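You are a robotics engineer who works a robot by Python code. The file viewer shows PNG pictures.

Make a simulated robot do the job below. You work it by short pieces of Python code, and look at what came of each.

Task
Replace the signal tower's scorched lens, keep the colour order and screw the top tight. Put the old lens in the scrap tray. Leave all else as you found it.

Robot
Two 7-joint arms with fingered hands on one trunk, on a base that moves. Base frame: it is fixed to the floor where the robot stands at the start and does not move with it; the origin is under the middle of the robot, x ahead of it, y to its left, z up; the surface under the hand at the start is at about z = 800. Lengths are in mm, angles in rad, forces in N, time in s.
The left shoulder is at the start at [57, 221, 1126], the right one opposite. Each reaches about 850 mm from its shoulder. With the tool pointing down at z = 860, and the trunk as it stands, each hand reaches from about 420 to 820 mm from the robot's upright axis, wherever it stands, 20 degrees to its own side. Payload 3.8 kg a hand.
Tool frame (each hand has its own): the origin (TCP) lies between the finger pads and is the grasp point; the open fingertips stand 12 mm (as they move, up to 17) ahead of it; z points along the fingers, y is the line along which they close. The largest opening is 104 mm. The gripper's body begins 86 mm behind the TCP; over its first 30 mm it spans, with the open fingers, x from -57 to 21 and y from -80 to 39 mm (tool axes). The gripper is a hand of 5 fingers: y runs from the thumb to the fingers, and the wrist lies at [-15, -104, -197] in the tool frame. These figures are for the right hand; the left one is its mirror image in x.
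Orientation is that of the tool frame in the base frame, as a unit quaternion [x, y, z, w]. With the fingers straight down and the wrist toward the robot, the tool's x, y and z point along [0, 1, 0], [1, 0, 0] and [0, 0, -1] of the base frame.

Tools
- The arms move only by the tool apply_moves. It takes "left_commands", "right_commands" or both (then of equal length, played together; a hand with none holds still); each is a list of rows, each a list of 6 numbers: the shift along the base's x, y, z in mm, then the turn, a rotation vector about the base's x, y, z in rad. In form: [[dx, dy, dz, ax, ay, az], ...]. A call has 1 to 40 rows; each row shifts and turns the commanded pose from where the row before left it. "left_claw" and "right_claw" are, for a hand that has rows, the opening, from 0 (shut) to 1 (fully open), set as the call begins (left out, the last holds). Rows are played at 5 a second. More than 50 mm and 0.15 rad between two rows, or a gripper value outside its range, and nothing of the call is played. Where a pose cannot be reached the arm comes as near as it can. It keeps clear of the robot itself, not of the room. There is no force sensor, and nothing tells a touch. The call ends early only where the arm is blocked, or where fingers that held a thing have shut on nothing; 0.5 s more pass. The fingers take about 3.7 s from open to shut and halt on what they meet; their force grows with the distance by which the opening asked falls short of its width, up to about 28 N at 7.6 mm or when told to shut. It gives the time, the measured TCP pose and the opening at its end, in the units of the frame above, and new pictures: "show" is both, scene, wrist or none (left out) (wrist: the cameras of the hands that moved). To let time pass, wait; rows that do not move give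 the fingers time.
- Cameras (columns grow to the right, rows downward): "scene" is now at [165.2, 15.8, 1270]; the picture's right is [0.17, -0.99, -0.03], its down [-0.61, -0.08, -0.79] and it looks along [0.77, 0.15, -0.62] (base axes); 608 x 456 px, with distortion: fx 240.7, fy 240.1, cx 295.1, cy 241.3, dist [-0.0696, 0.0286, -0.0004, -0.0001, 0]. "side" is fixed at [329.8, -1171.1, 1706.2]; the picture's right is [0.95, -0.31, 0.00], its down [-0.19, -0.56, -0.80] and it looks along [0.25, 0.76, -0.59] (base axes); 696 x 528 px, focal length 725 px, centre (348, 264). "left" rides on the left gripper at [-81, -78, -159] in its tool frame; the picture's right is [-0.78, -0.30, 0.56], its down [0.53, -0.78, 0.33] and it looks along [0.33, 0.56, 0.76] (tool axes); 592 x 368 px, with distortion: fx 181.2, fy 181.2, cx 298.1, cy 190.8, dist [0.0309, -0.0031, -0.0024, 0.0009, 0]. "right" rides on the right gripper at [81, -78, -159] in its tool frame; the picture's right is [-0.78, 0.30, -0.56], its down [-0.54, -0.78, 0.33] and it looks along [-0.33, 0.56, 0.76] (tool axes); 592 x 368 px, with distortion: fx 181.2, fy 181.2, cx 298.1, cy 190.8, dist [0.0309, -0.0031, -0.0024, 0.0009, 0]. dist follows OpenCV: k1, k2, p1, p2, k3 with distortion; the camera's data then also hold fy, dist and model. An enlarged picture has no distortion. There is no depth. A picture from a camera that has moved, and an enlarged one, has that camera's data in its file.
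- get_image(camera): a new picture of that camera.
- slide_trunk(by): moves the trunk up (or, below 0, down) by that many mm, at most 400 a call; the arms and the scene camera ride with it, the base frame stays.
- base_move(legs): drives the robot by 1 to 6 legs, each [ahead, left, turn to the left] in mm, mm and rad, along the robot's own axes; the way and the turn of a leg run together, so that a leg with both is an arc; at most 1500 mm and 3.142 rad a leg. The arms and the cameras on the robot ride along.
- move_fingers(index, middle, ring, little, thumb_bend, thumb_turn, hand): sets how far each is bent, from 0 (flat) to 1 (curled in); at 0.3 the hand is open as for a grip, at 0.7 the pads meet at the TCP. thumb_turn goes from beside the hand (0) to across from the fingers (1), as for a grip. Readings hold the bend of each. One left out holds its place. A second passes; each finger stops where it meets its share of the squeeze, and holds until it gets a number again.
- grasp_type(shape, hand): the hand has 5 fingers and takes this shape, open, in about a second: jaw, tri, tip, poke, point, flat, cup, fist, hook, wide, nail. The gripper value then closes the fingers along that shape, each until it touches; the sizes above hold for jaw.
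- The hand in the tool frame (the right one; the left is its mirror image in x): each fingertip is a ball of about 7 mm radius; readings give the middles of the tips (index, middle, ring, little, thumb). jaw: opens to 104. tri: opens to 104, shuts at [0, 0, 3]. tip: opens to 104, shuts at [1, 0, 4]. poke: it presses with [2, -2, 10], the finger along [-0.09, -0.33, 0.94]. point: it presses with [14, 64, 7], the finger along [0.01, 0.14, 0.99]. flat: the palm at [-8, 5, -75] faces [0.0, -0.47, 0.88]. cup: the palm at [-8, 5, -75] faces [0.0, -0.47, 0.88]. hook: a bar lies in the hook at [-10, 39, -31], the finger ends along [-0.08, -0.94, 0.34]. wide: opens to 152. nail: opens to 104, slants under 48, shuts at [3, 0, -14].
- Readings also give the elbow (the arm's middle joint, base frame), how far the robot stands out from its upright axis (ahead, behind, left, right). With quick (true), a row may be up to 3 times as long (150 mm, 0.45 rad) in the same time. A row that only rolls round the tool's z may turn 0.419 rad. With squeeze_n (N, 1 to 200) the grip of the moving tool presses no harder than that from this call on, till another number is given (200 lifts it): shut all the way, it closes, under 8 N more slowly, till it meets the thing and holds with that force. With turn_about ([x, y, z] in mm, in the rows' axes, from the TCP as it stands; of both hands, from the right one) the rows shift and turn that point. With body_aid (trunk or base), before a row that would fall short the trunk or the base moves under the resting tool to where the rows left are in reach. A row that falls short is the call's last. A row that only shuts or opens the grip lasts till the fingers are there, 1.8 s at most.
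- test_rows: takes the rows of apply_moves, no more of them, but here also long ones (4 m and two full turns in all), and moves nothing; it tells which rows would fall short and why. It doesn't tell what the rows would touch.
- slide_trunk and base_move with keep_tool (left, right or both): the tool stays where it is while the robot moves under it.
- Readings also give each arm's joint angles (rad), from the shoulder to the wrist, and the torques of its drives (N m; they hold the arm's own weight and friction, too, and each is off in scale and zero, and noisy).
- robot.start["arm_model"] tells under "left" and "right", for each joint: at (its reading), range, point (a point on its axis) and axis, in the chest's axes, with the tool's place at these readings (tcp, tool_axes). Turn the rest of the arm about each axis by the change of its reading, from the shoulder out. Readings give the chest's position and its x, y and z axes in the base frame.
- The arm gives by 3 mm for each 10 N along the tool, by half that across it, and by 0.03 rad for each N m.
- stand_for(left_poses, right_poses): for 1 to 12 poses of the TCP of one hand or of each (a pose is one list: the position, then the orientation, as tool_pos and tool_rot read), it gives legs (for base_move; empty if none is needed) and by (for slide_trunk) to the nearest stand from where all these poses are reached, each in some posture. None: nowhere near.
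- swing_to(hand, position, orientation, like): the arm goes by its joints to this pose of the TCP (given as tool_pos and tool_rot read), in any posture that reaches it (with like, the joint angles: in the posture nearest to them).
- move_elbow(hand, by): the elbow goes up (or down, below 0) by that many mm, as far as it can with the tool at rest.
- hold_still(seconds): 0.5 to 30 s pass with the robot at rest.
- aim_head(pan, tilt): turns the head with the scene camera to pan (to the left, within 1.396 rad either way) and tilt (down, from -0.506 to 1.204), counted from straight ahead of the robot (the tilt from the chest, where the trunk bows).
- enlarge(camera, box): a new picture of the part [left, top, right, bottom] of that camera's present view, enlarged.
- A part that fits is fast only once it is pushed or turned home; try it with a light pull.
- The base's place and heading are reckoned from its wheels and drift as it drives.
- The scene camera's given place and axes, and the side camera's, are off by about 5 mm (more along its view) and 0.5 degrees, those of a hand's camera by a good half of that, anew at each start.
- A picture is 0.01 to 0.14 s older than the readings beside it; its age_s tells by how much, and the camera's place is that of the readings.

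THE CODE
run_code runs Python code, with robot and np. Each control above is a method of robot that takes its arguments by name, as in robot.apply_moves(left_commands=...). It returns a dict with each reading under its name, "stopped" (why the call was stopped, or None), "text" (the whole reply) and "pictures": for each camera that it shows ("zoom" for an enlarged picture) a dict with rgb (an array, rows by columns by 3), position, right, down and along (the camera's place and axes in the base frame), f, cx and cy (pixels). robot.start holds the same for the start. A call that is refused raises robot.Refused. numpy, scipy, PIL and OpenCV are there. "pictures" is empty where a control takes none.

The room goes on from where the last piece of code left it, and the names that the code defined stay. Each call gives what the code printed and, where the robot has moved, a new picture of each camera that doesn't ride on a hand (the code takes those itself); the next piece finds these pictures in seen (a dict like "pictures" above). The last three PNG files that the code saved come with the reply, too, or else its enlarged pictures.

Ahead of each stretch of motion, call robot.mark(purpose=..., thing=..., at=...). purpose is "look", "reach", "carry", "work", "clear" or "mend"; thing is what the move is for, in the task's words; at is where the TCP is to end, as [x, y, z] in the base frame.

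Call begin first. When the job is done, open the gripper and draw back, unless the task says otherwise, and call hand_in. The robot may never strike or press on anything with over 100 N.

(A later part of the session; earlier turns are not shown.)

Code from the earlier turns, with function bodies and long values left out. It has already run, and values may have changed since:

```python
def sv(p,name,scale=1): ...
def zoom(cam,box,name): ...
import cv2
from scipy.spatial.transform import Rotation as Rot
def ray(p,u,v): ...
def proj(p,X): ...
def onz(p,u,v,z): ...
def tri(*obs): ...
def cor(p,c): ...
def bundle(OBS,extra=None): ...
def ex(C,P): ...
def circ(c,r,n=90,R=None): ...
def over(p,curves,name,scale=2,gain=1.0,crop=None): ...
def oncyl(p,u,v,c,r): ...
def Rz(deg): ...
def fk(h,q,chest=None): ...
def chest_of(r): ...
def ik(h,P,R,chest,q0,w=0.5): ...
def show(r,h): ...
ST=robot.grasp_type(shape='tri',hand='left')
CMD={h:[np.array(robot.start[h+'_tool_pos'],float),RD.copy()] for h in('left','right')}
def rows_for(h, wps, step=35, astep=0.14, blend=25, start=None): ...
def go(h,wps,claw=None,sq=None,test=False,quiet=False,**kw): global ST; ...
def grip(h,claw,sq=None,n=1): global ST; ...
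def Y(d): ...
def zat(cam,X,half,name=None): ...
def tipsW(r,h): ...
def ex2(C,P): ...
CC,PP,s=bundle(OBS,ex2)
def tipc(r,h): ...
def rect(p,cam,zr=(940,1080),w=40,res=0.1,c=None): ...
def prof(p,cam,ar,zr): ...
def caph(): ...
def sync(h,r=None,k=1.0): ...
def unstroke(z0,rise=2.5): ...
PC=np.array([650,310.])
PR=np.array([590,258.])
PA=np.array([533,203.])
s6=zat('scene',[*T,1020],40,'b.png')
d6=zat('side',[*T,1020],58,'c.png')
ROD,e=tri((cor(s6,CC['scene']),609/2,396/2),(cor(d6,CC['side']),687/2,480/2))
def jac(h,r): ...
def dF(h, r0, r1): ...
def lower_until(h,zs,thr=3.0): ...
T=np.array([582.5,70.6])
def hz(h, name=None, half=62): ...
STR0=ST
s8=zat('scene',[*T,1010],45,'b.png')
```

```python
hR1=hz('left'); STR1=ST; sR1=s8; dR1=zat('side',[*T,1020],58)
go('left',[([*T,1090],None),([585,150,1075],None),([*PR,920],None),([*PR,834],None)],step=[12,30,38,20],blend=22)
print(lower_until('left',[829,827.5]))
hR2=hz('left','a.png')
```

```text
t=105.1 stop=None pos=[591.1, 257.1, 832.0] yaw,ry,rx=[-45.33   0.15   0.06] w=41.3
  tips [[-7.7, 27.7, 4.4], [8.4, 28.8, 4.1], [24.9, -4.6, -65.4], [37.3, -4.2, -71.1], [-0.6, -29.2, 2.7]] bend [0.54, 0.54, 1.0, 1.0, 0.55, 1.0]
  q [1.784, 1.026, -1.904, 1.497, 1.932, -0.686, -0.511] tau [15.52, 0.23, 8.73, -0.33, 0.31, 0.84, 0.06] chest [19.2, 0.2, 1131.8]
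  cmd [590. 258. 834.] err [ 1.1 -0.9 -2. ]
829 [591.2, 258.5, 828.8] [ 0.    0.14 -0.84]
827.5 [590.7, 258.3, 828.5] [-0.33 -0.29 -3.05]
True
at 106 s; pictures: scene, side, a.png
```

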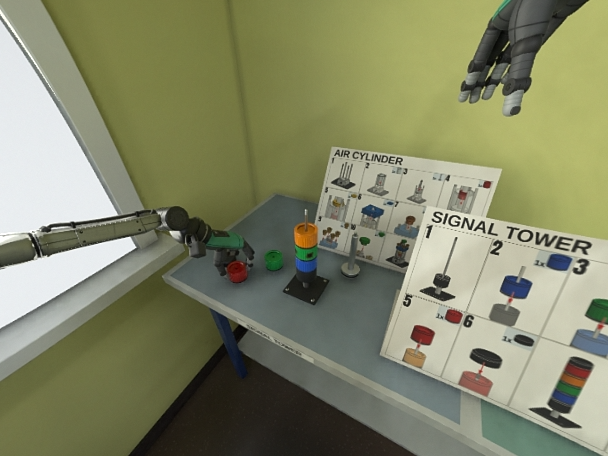

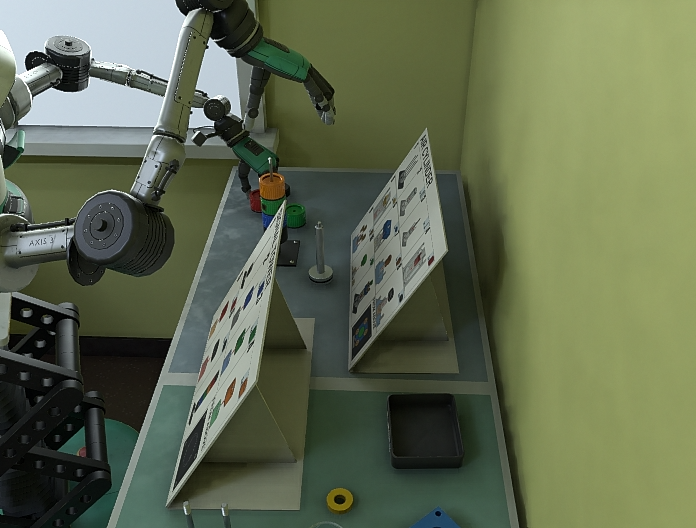

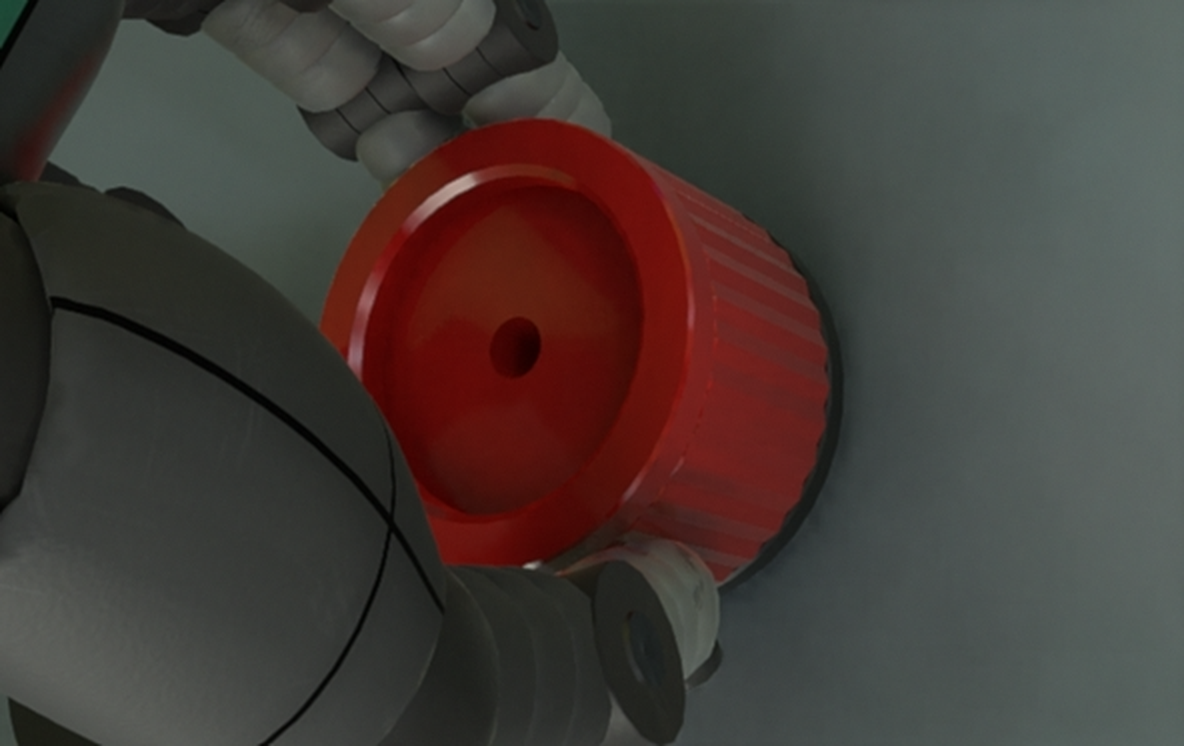

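```python
STRp=ST
robot.mark(purpose='clear',thing='red lens',at=[*PR,880])
grip('left',0.66); hR3=hz('left'); STR3=ST
robot.mark(purpose='reach',thing='amber lens',at=[*T,974])
go('left',[([PR[0],PR[1]-5,910],None),([585,150,1062],None),([*T,1058],None),([*T,974],None)],step=[30,40,35,20],claw=0.72,blend=30)
grip('left',0.25,sq=14)
hA0=hz('left','a.png'); STA0=ST; s9=zat('scene',[*T,1010],55,'b.png'); d9=zat('side',[*T,1020],58,'c.png')
```

```text
t=107.6 stop=None pos=[589.7, 258.7, 827.2] yaw,ry,rx=[-45.33   0.11  -0.04] w=67.7
  tips [[-8.7, 40.9, 4.3], [9.3, 42.1, 4.1], [24.7, -7.3, -56.0], [36.5, -8.4, -62.5], [0.4, -42.5, 3.3]] bend [0.44, 0.43, 0.95, 0.96, 0.45, 0.99]
  q [1.77, 1.026, -1.904, 1.496, 1.93, -0.675, -0.517] tau [15.2, -0.32, 8.46, -0.68, 0.37, 0.71, 0.0] chest [18.8, 0.3, 1131.8]
t=110.9 stop=None pos=[582.7, 71.7, 972.7] yaw,ry,rx=[-45.33   0.11  -0.04] w=73.6
  tips [[-8.8, 44.0, 3.8], [9.2, 44.0, 4.2], [24.7, -7.3, -56.0], [36.5, -8.4, -62.5], [-0.4, -45.3, 3.0]] bend [0.41, 0.41, 0.95, 0.96, 0.42, 0.99]
  q [2.073, 0.703, -1.883, 1.63, 1.754, -0.826, 0.113] tau [16.36, -0.56, 8.48, -2.23, 0.02, 0.86, 0.04] chest [18.5, -0.1, 1132.8]
  cmd [582.5  70.6 974. ] err [ 0.2  1.1 -1.3]
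t=112.4 stop=None pos=[582.7, 71.7, 972.8] yaw,ry,rx=[-45.33   0.11  -0.04] w=42.7
  tips [[-9.0, 28.2, 4.2], [8.8, 27.9, 2.8], [25.0, -7.3, -61.3], [36.4, -7.9, -66.1], [0.1, -29.2, 3.2]] bend [0.54, 0.54, 0.99, 0.99, 0.53, 1.0]
  q [2.073, 0.703, -1.885, 1.63, 1.754, -0.826, 0.113] tau [16.43, -0.37, 8.74, -2.29, 0.08, 0.84, 0.0] chest [18.6, -0.3, 1132.8]
at 112 s; pictures: scene, side, a.png, b.png, c.png
```

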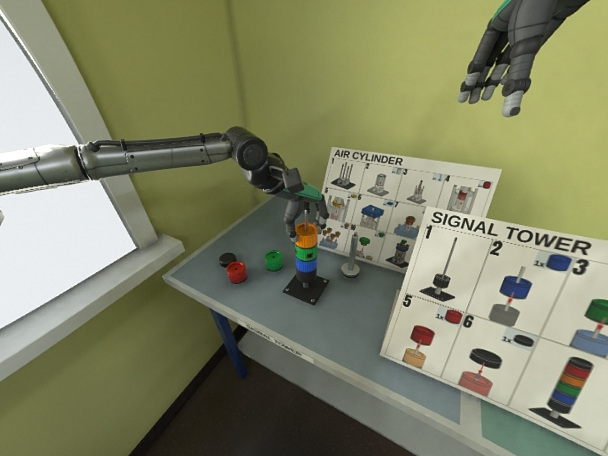

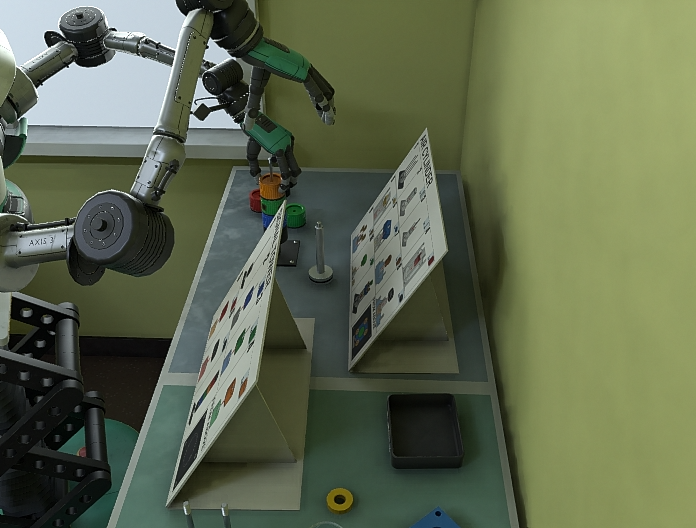

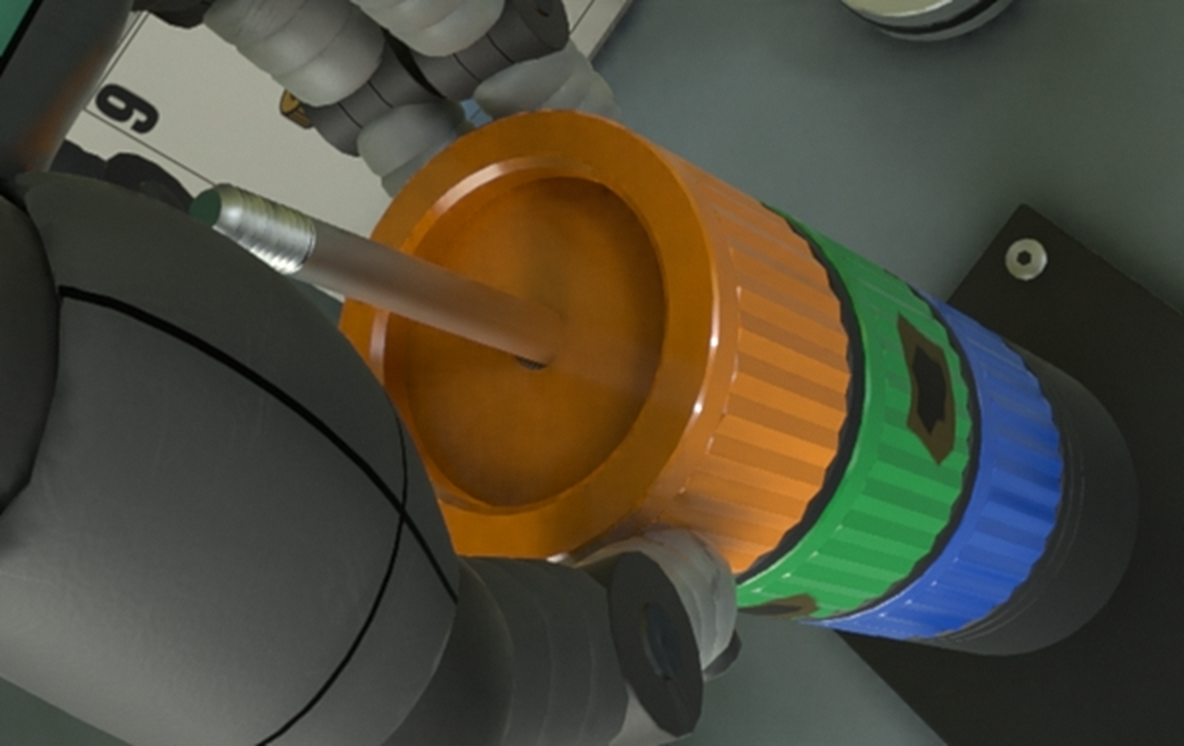

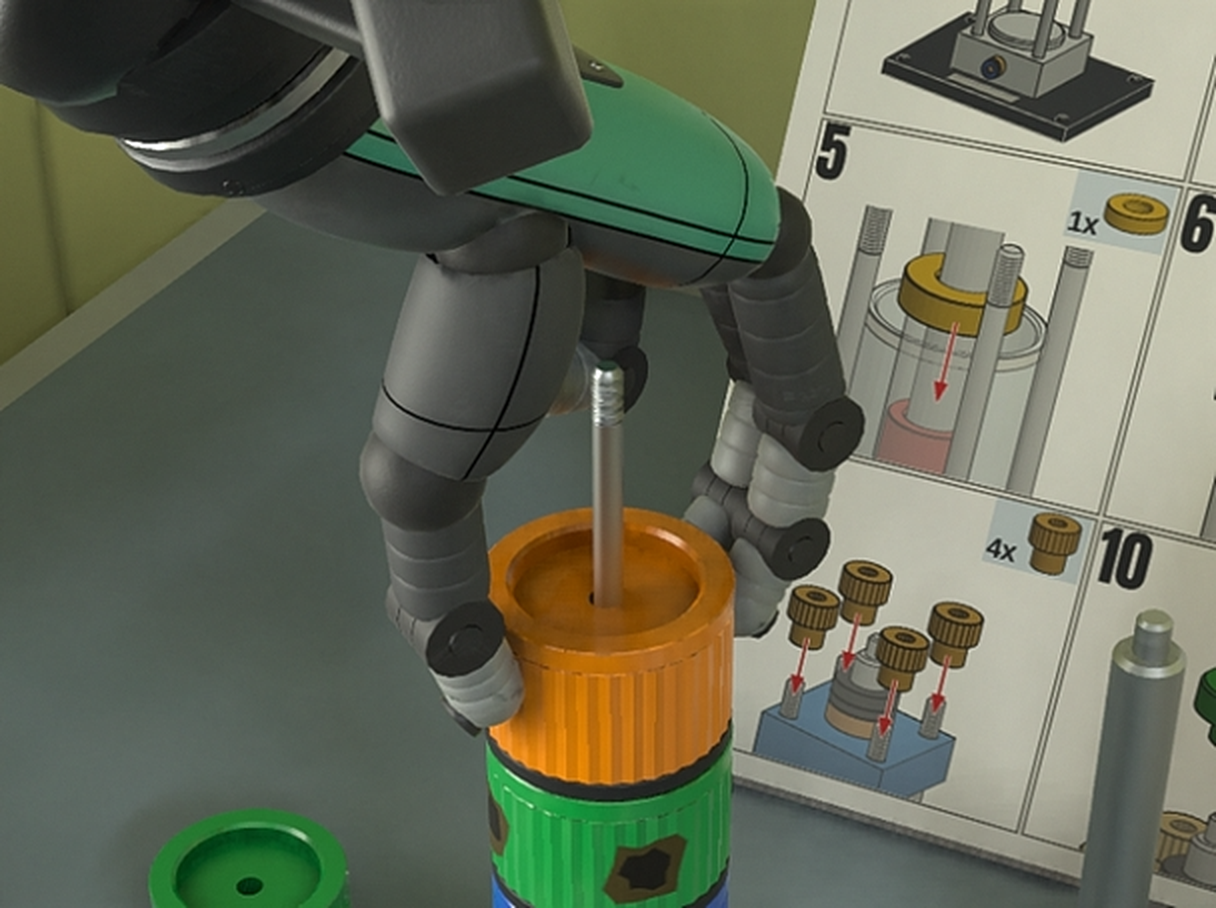

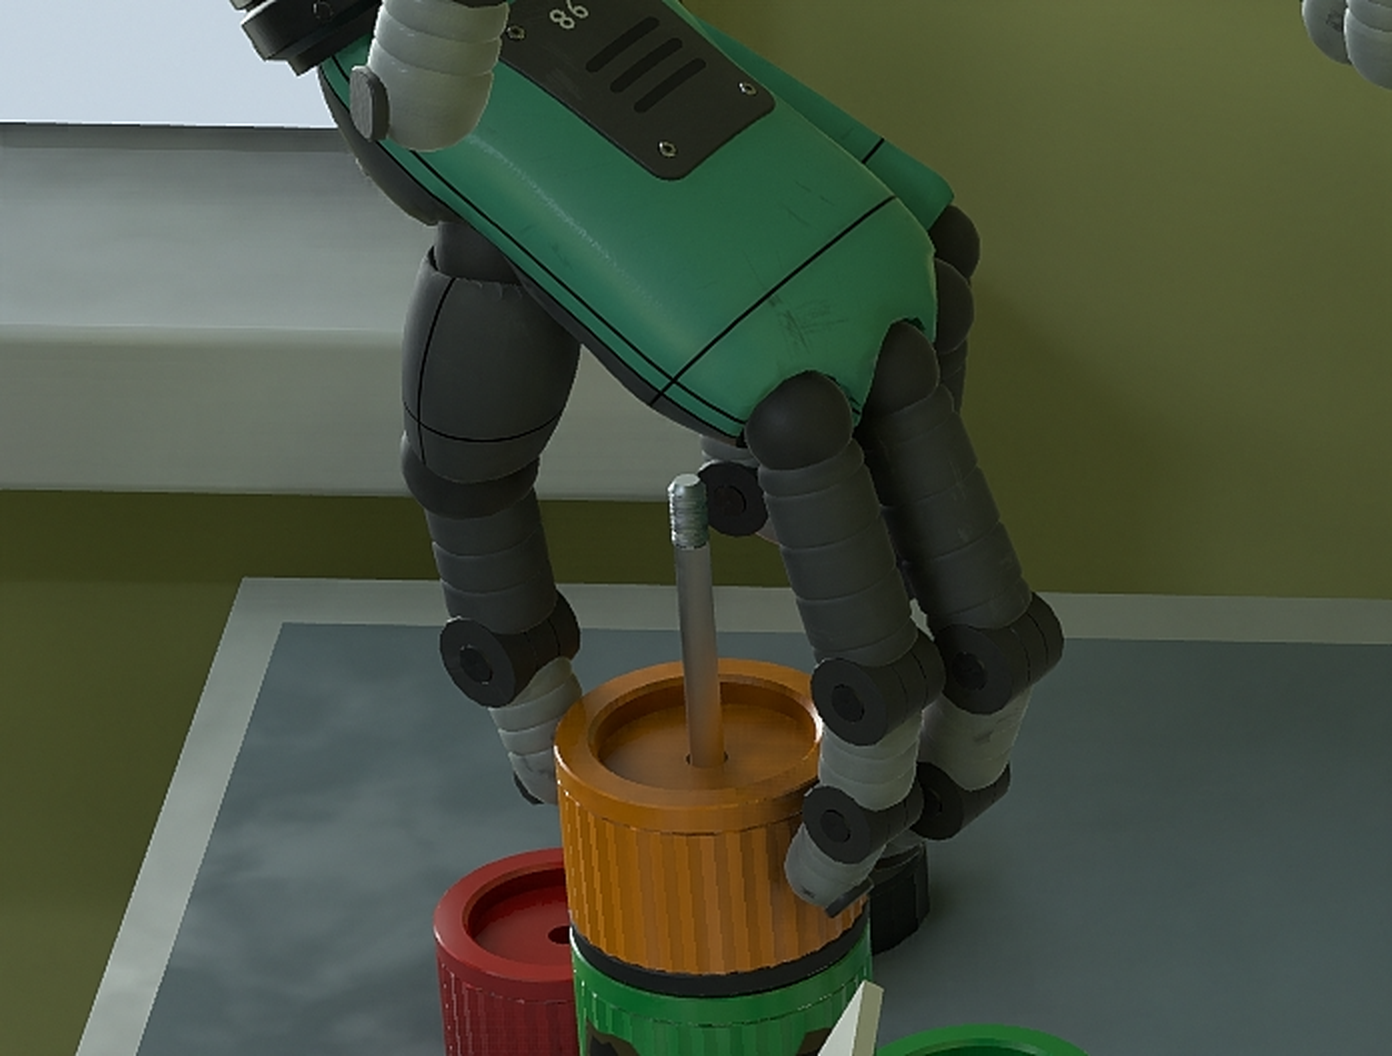

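```python
robot.mark(purpose='carry',thing='amber lens, set aside on the table',at=[*PA,829])
go('left',[([582.6,70.0,1090],None),([555,160,1078],None),([*PA,960],None),([*PA,834],None)],step=[13,30,38,22],blend=22)
print(lower_until('left',[828.5,827]))
STAp=ST; hA2=hz('left','a.png')
s10=zat('scene',[*T,980],55,'b.png'); d10=zat('side',[*T,980],58,'c.png')
```

```text
t=117.1 stop=None pos=[532.4, 203.0, 832.4] yaw,ry,rx=[-45.33   0.26   0.02] w=41.4
  tips [[-9.0, 27.5, 4.1], [8.8, 27.9, 2.8], [25.3, -4.9, -65.8], [37.3, -4.4, -71.1], [0.1, -29.2, 3.2]] bend [0.54, 0.54, 1.0, 1.0, 0.54, 1.0]
  q [1.883, 1.096, -2.019, 1.824, 1.639, -0.606, -0.129] tau [13.15, -0.34, 8.33, -0.15, 0.13, 0.93, 0.03] chest [18.8, -0.1, 1132.3]
  cmd [533. 203. 834.] err [-0.6  0.  -1.6]
828.5 [532.5, 202.8, 830.4] [ 0.22 -0.57 -3.17]
True
at 118 s; pictures: scene, side, a.png, b.png, c.png
```

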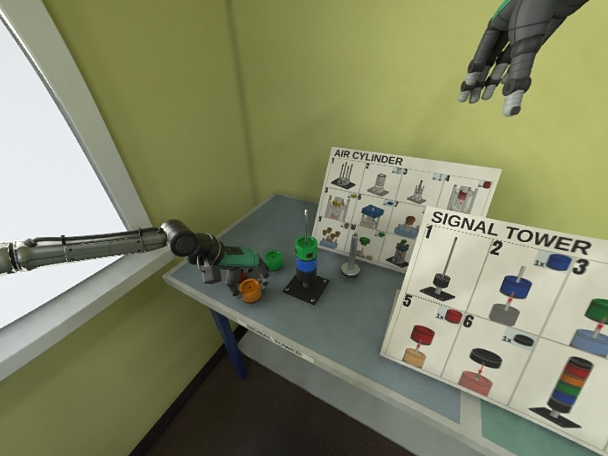

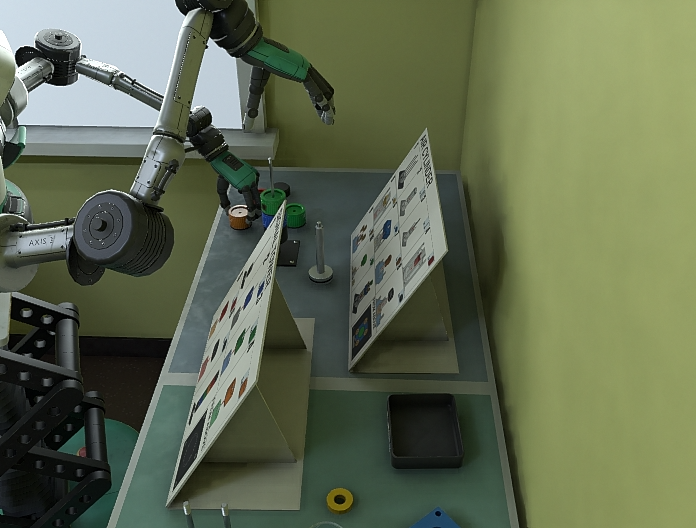

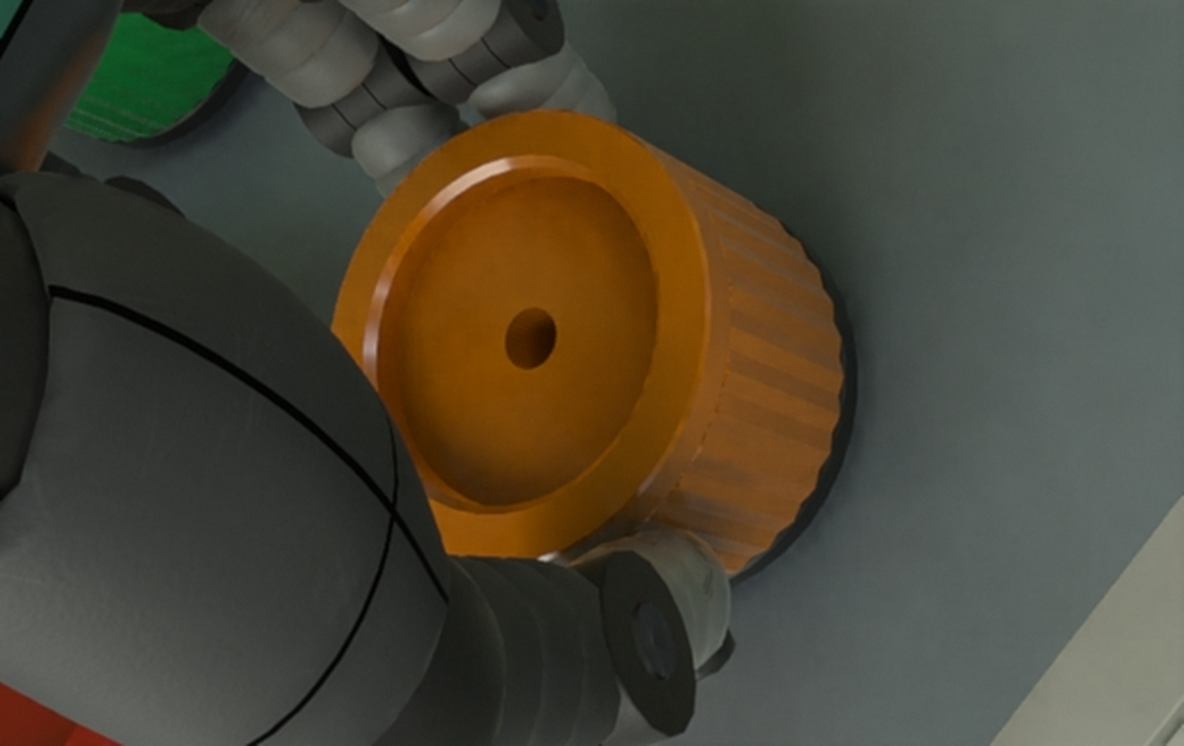

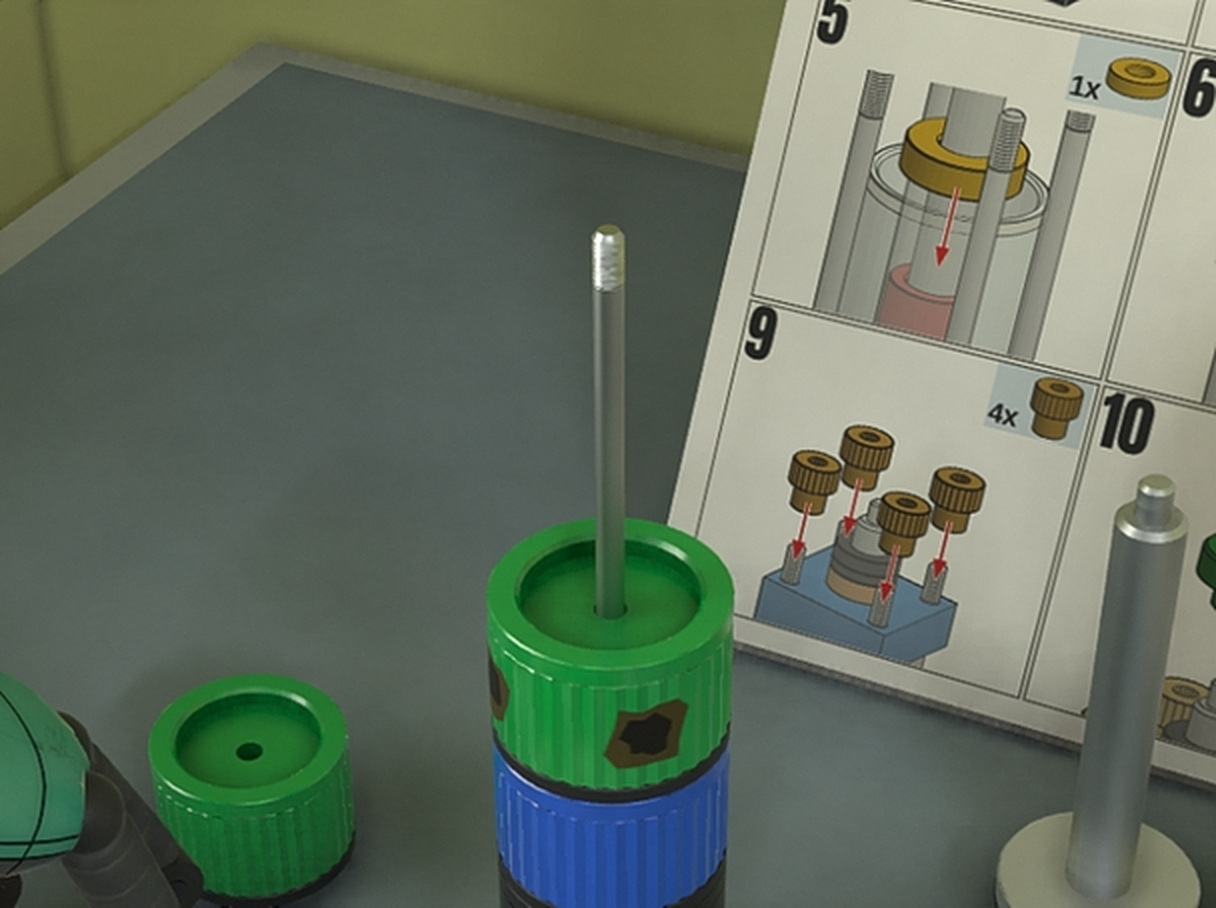

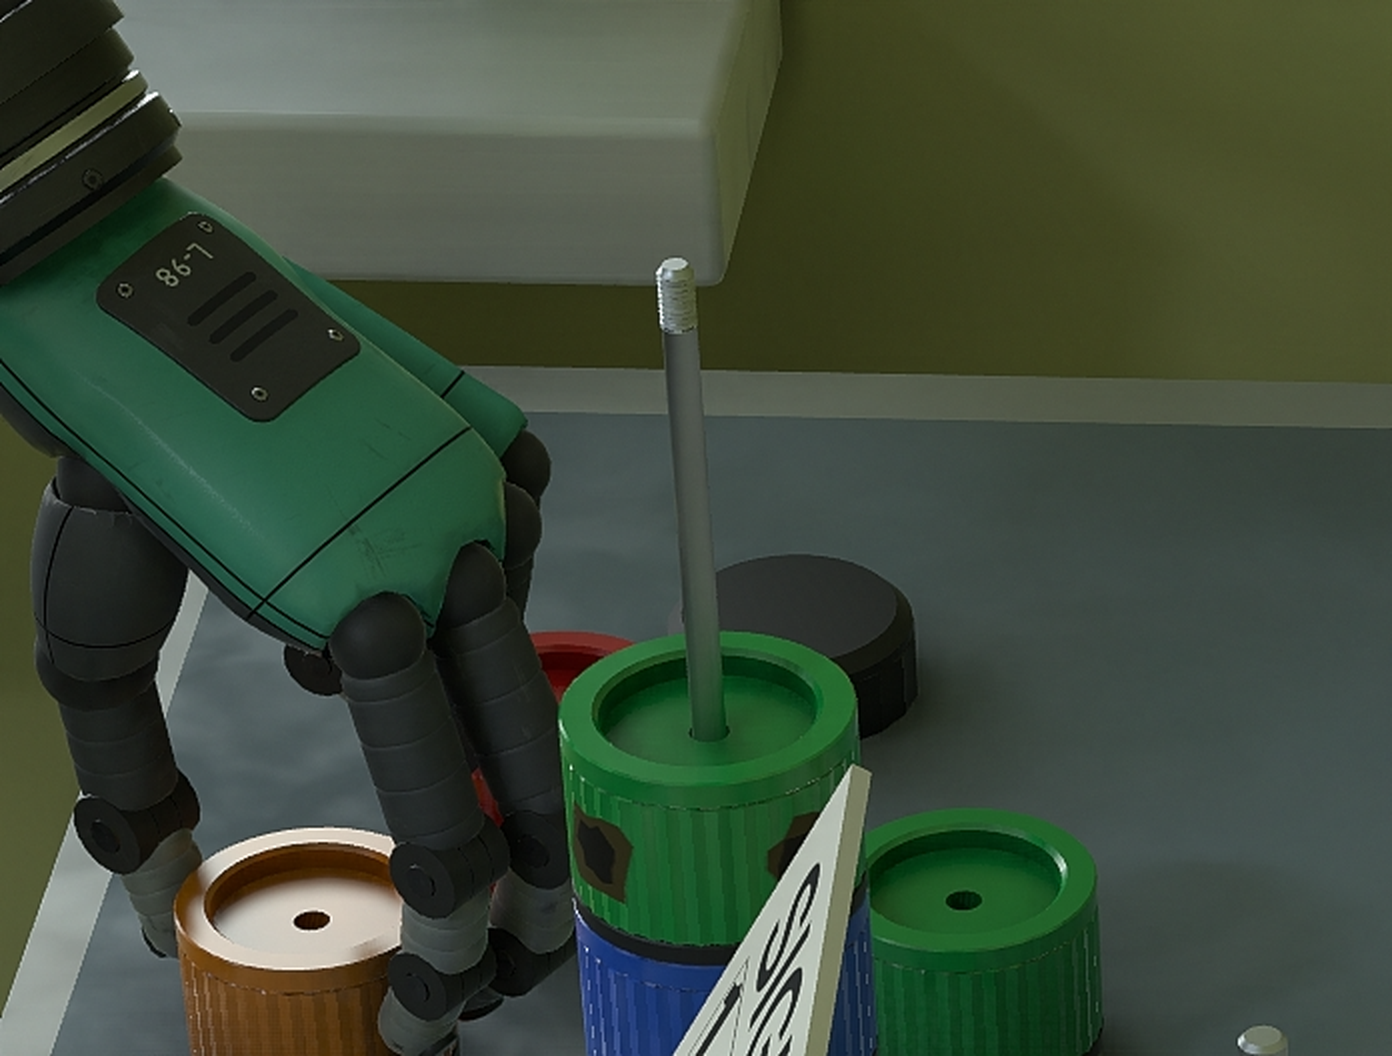

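```python
robot.mark(purpose='clear',thing='amber lens',at=[*PA,885])
grip('left',0.66); hA3=hz('left'); STA3=ST
def YT(h,yaw,t=27):
    # lean about the closing axis so that 'up' points to the index side
    s=1 if h=='right' else -1
    R=Y(yaw)@Rot.from_euler('y',s*t,degrees=True).as_matrix()
    assert s*(R.T@[0,0,1])[0]>0 or t==0
    return R
def tcp(c,R): return np.array(c,float)-R@np.array([0,0,3.6])
RR=YT('right',0); RL=YT('left',-30)
PG=PP['hole'][:2].copy()
print(RR@[-15,-104,-197],RL@[15,-104,-197])
wr=[([575,-20,1120],YT('right',0,20)),(tcp([*T,1068],RR),RR)]
go('right',wr+[(tcp([*T,932],RR),None),(tcp([*T,1085],RR),None),([420,-230,1135],None)],test=True)
wl=[([PA[0]+3,PA[1],892],None),(tcp([*PG,880],RL),RL)]
go('left',wl+[(tcp([*PG,824],RL),None),(tcp([*PG,1000],RL),None),(tcp([*T,1085],RL),None),(tcp([*T,932],RL),None)],test=True)
```

```text
t=119.4 stop=None pos=[532.7, 202.0, 827.6] yaw,ry,rx=[-45.33   0.11  -0.04] w=68.1
  tips [[-9.6, 40.3, 4.3], [8.8, 41.6, 3.9], [25.1, -7.1, -56.4], [36.0, -8.3, -62.1], [-1.0, -41.4, 3.2]] bend [0.44, 0.44, 0.95, 0.96, 0.44, 0.99]
  q [1.871, 1.093, -2.019, 1.819, 1.634, -0.593, -0.129] tau [13.51, -0.6, 8.34, -0.29, 0.2, 0.79, 0.01] chest [18.6, -0.2, 1132.3]
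[-104.   -102.8   168.72] [-38.67 141.03 168.72]
26 every row is in reach
right fingertips at the last pose, as now bent (base frame): [[478.0, -225.0, 1135.0], [479.0, -240.0, 1127.0], [479.0, -256.0, 1123.0], [477.0, -278.0, 1133.0], [361.0, -231.0, 1134.0]]
20 every row is in reach
left fingertips at the last pose, as now bent (base frame): [[613.0, 42.0, 935.0], [621.0, 56.0, 927.0], [600.0, 116.0, 973.0], [606.0, 128.0, 974.0], [545.0, 91.0, 932.0]]
at 119 s; pictures: scene, side, 184_zoom.png
```

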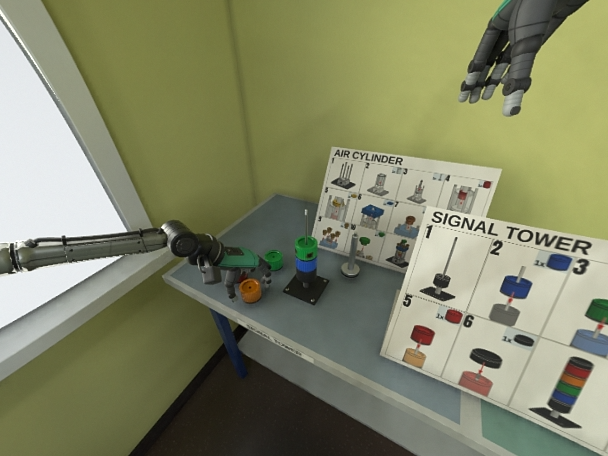

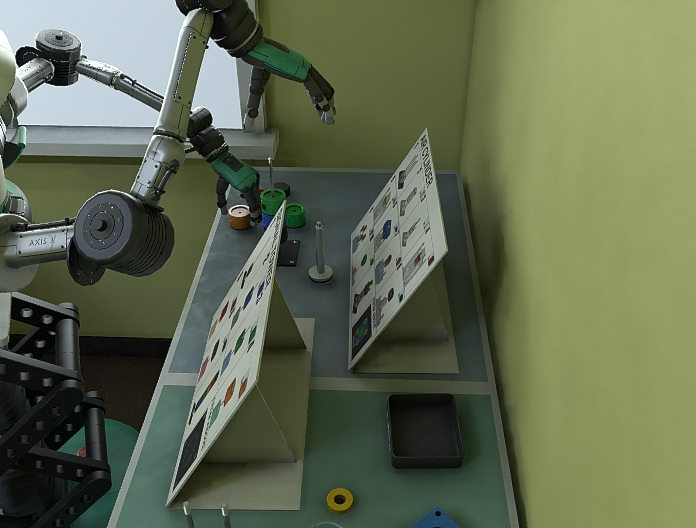

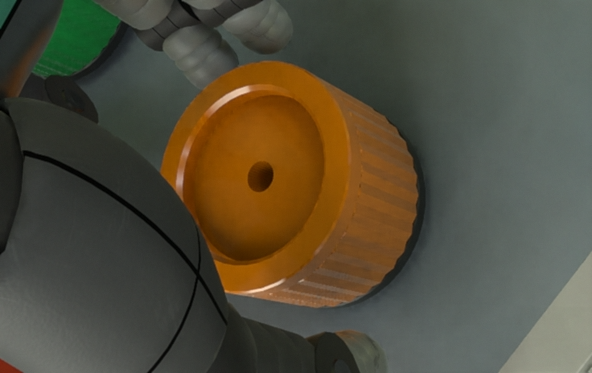

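```python
def go2(wl,wr,cl=None,cr=None,kl={},kr={},dl=0,dr=0):
    global ST
    a,ea=rows_for('left',wl,**kl); b,eb=rows_for('right',wr,**kr)
    a=[[0]*6]*dl+a; b=[[0]*6]*dr+b; n=max(len(a),len(b)); a+=[[0]*6]*(n-len(a)); b+=[[0]*6]*(n-len(b))
    k={}
    if cl is not None:k['left_claw']=cl
    if cr is not None:k['right_claw']=cr
    ST=robot.apply_moves(left_commands=a,right_commands=b,**k); CMD['left']=ea; CMD['right']=eb
    for h in('left','right'): show(ST,h); print('  err',np.array(ST[h+'_tool_pos'])-CMD[h][0],'elbow',ST[h+'_elbow'])
    if ST['stopped']: print(ST['text']); raise RuntimeError
robot.mark(purpose='reach',thing='scorched green lens (right hand), new green lens (left hand)',at=[*T,935])
ST=robot.grasp_type(shape='tri',hand='right')
go2(wl,wr,0.72,0.76,kl=dict(step=22,blend=20),kr=dict(step=35))
hG0=zat('left',[*PG,840],70,'a.png'); STG0=ST
r11=zat('right',[*T,980],80,'b.png'); s11=zat('scene',[*T,1020],70,'c.png')
```

```text
t=122.7 stop=None pos=[648.3, 171.9, 882.6] yaw,ry,rx=[-27.37  13.21 -23.86] w=75.3
  tips [[-8.7, 43.3, 4.7], [8.7, 43.8, 4.1], [24.5, -6.7, -54.6], [36.0, -8.3, -62.1], [-0.3, -45.8, 3.3]] bend [0.41, 0.42, 0.95, 0.96, 0.41, 0.99]
  q [1.705, 0.723, -1.756, 1.065, 2.316, -0.866, -0.337] tau [18.59, 0.95, 7.5, -0.69, 0.59, 0.6, 0.01] chest [18.6, -0.5, 1132.4]
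  err [-1.39 -0.87 -0.61] elbow [295.2, 391.1, 1112.3]
t=122.7 stop=None pos=[582.1, 67.4, 1071.1] yaw,ry,rx=[ 0.    0.   26.82] w=80.9
  tips [[7.5, 46.8, 5.0], [-9.7, 46.7, 3.8], [-25.3, -7.3, -55.3], [-35.9, -7.2, -62.0], [-0.5, -48.1, 2.6]] bend [0.4, 0.39, 0.95, 0.96, 0.39, 0.98]
  q [1.611, 0.361, -1.082, 1.604, -2.133, 1.372, -1.852] tau [15.97, -1.49, 8.31, 2.3, -0.46, -0.63, 0.1] chest [18.6, -0.5, 1132.4]
  err [-0.4  -1.57 -0.11] elbow [335.5, -300.7, 1102.4]
at 123 s; pictures: scene, side, a.png, b.png, c.png
```

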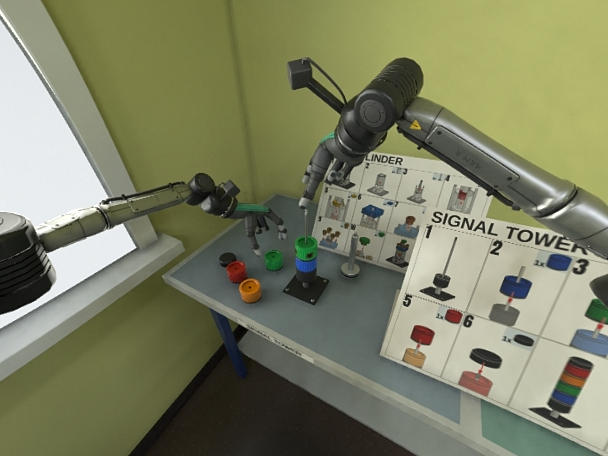

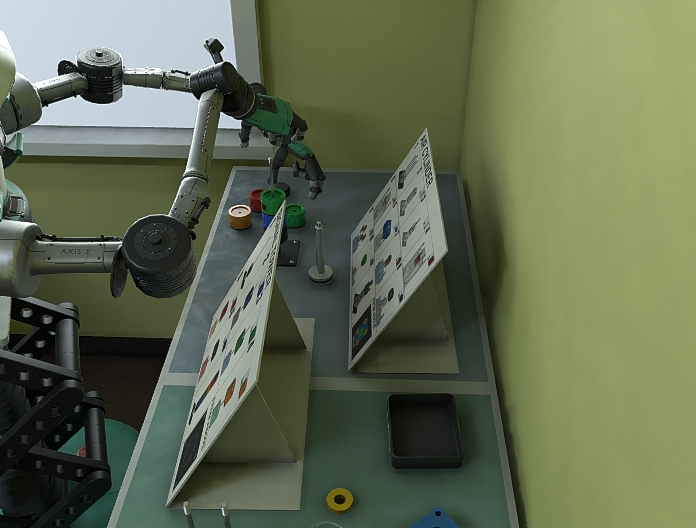

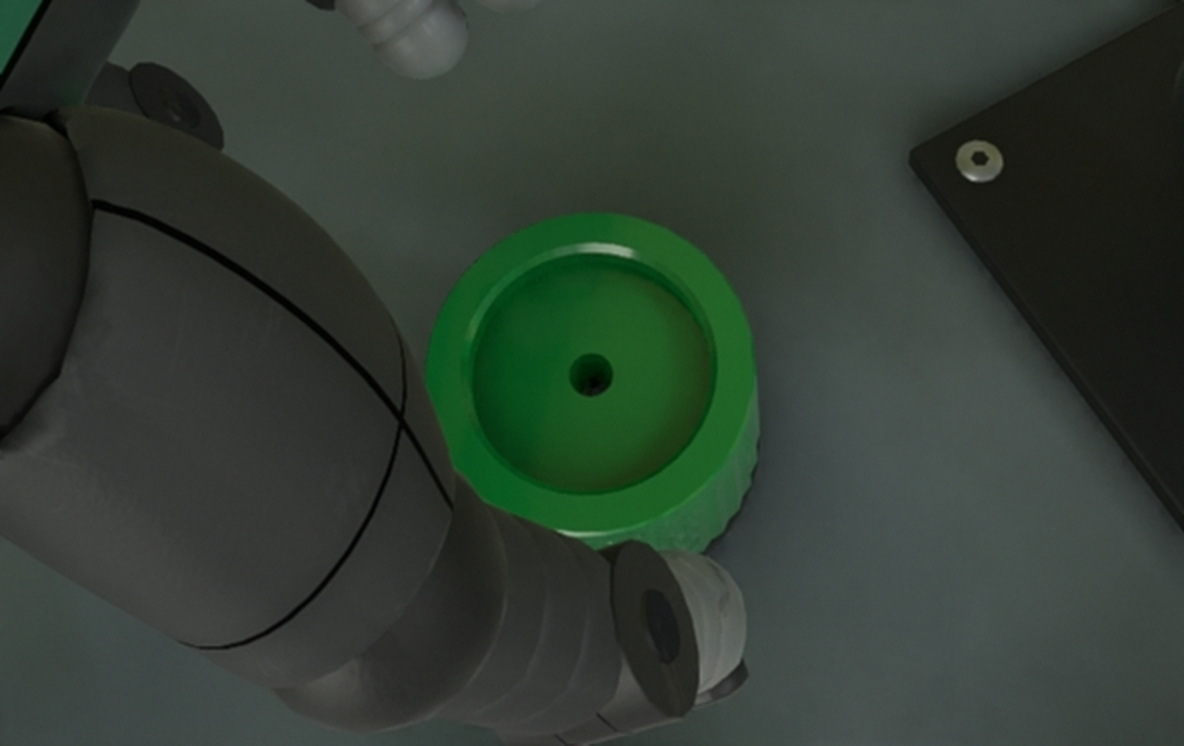

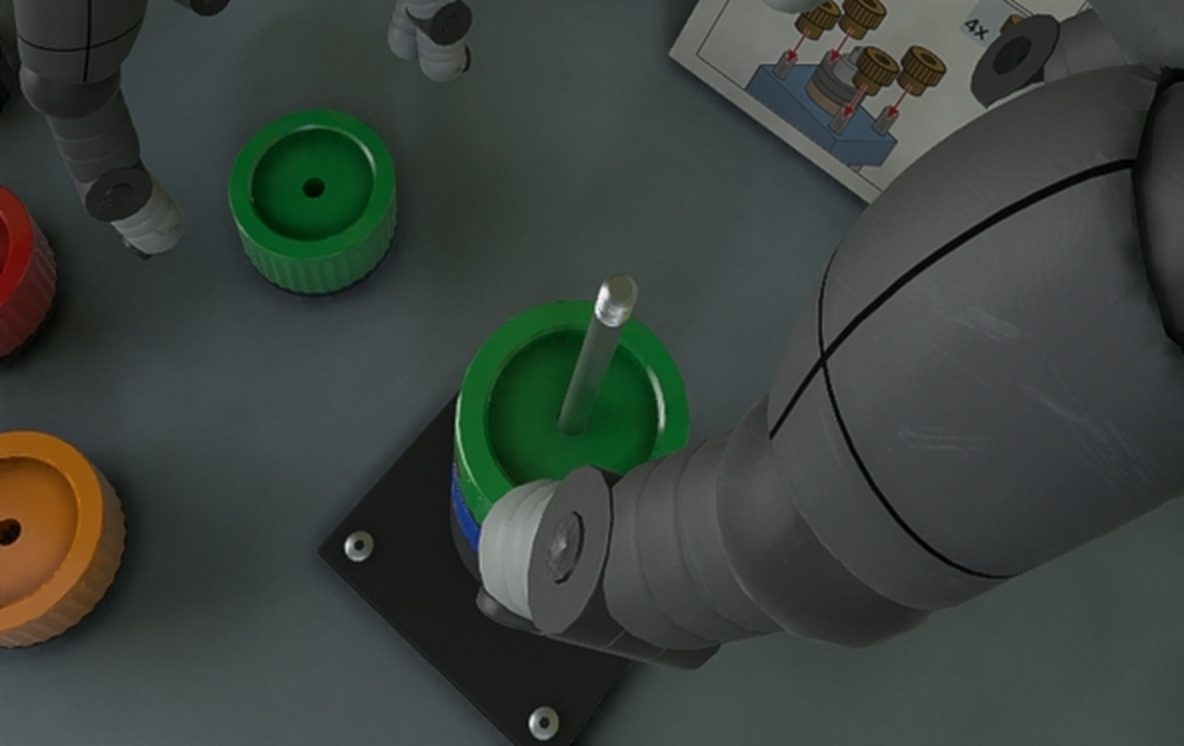

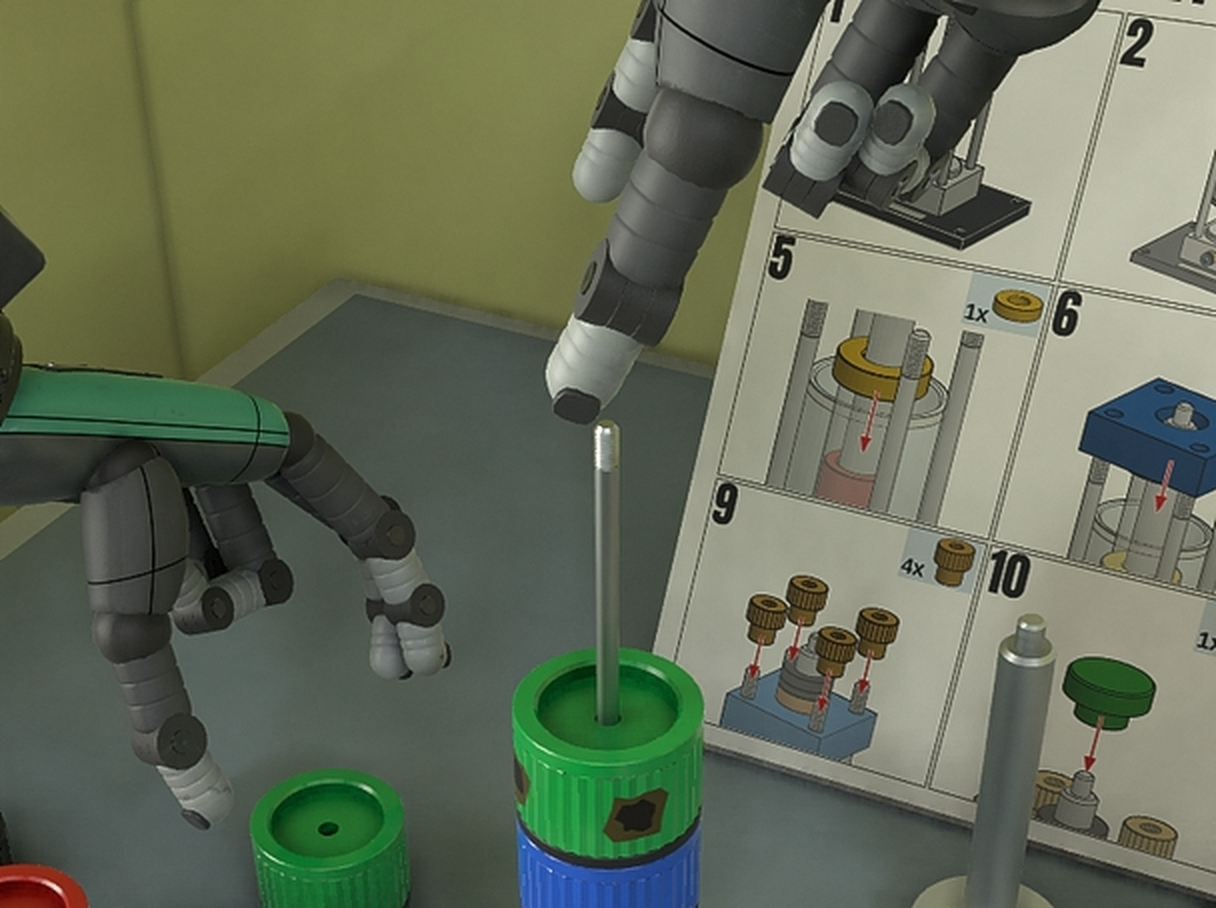

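```python
print('spare',onz(cor(hG0,CC['left']),591/2,375/2,833.5),'screw',onz(cor(hG0,CC['left']),980/2,159/2,807),PP['sBL'])
q=cor(s11,CC['scene']); print(proj(q,tipsW(ST,'right')[[4,0]])*2, proj(q,ROD)*2, proj(q,tipsW(ST,'left')[[4,0,1]])*2, proj(q,PP['hole'])*2)
print('rod by right cam',onz(cor(r11,CC['right']),621/2,287/2,1030))
```

```text
spare [650.96 170.57 833.5 ] screw [630.79  91.16 807.  ] [629.54  91.27 806.98]
[[587.19 380.08]
 [604.81 180.31]] [[605.38 423.82]] [[210.93 797.91]
 [427.41 657.26]
 [393.65 657.38]] [[328.17 828.85]]
rod by right cam [ 583.32   70.22 1030.  ]
at 123 s; pictures: none, as the robot has not moved
```

```python
PG=np.array([650.4,171.0])
go2([(tcp([*PG,824],RL),None)],[(tcp([T[0],T[1]+0.4,933],RR),None)],0.68,0.7,kl=dict(step=10),kr=dict(step=22))
hG1=hz('left'); STG1=ST
ST=robot.apply_moves(left_commands=[[0]*6],right_commands=[[0]*6],left_claw=0.25,right_claw=0.25,squeeze_n=12); show(ST,'left'); show(ST,'right')
hG2=hz('left','a.png'); STG2=ST; r12=hz('right','b.png'); s12=zat('scene',[600,110,930],80,'c.png')
```

```text
t=124.7 stop=None pos=[650.6, 171.9, 828.3] yaw,ry,rx=[-27.37  13.21 -23.86] w=70.5
  tips [[-8.8, 42.6, 4.2], [9.4, 42.1, 3.7], [24.5, -6.7, -54.6], [37.3, -7.9, -60.6], [-0.6, -43.1, 2.7]] bend [0.43, 0.43, 0.95, 0.96, 0.43, 0.99]
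  q [1.574, 0.668, -1.705, 0.965, 2.323, -0.831, -0.436] tau [17.97, 0.62, 7.09, -0.61, 0.68, 0.46, -0.01] chest [18.5, -0.1, 1132.7]
  err [-0.62 -0.52  1.09] elbow [303.0, 377.9, 1080.8]
t=124.7 stop=None pos=[582.5, 69.3, 935.7] yaw,ry,rx=[ 0.    0.   26.82] w=70.3
  tips [[8.1, 42.7, 4.2], [-9.1, 43.1, 3.5], [-25.3, -7.3, -55.3], [-35.9, -7.2, -62.0], [0.5, -43.6, 3.2]] bend [0.42, 0.42, 0.95, 0.96, 0.43, 0.99]
  q [1.379, 0.422, -1.204, 1.669, -2.334, 1.166, -1.792] tau [16.38, -2.68, 8.24, 2.96, -0.45, -0.45, 0.13] chest [18.5, -0.1, 1132.7]
  err [ 0.   -0.07 -0.51] elbow [322.6, -315.5, 1038.2]
t=126.2 stop=None pos=[650.6, 171.8, 828.2] yaw,ry,rx=[-27.37  13.21 -23.86] w=41.1
  tips [[-7.9, 28.3, 4.3], [9.0, 27.9, 4.3], [25.0, -7.1, -60.7], [35.1, -7.8, -67.4], [-0.5, -29.0, 3.2]] bend [0.54, 0.54, 0.99, 1.0, 0.54, 1.0]
  q [1.576, 0.668, -1.705, 0.965, 2.321, -0.831, -0.436] tau [18.19, 1.24, 7.02, -0.51, 0.66, 0.39, -0.04] chest [18.6, -0.1, 1132.7]
t=126.2 stop=None pos=[582.4, 69.4, 935.7] yaw,ry,rx=[ 0.    0.   26.82] w=42.4
  tips [[8.7, 28.1, 3.9], [-8.5, 27.9, 4.0], [-23.9, -7.4, -60.3], [-35.0, -6.6, -66.3], [0.0, -30.3, 2.7]] bend [0.54, 0.54, 0.99, 1.0, 0.54, 1.0]
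  q [1.379, 0.422, -1.204, 1.669, -2.334, 1.166, -1.791] tau [16.25, -1.69, 8.57, 2.53, -0.5, -0.47, 0.01] chest [18.6, -0.1, 1132.7]
at 126 s; pictures: scene, side, a.png, b.png, c.png
```

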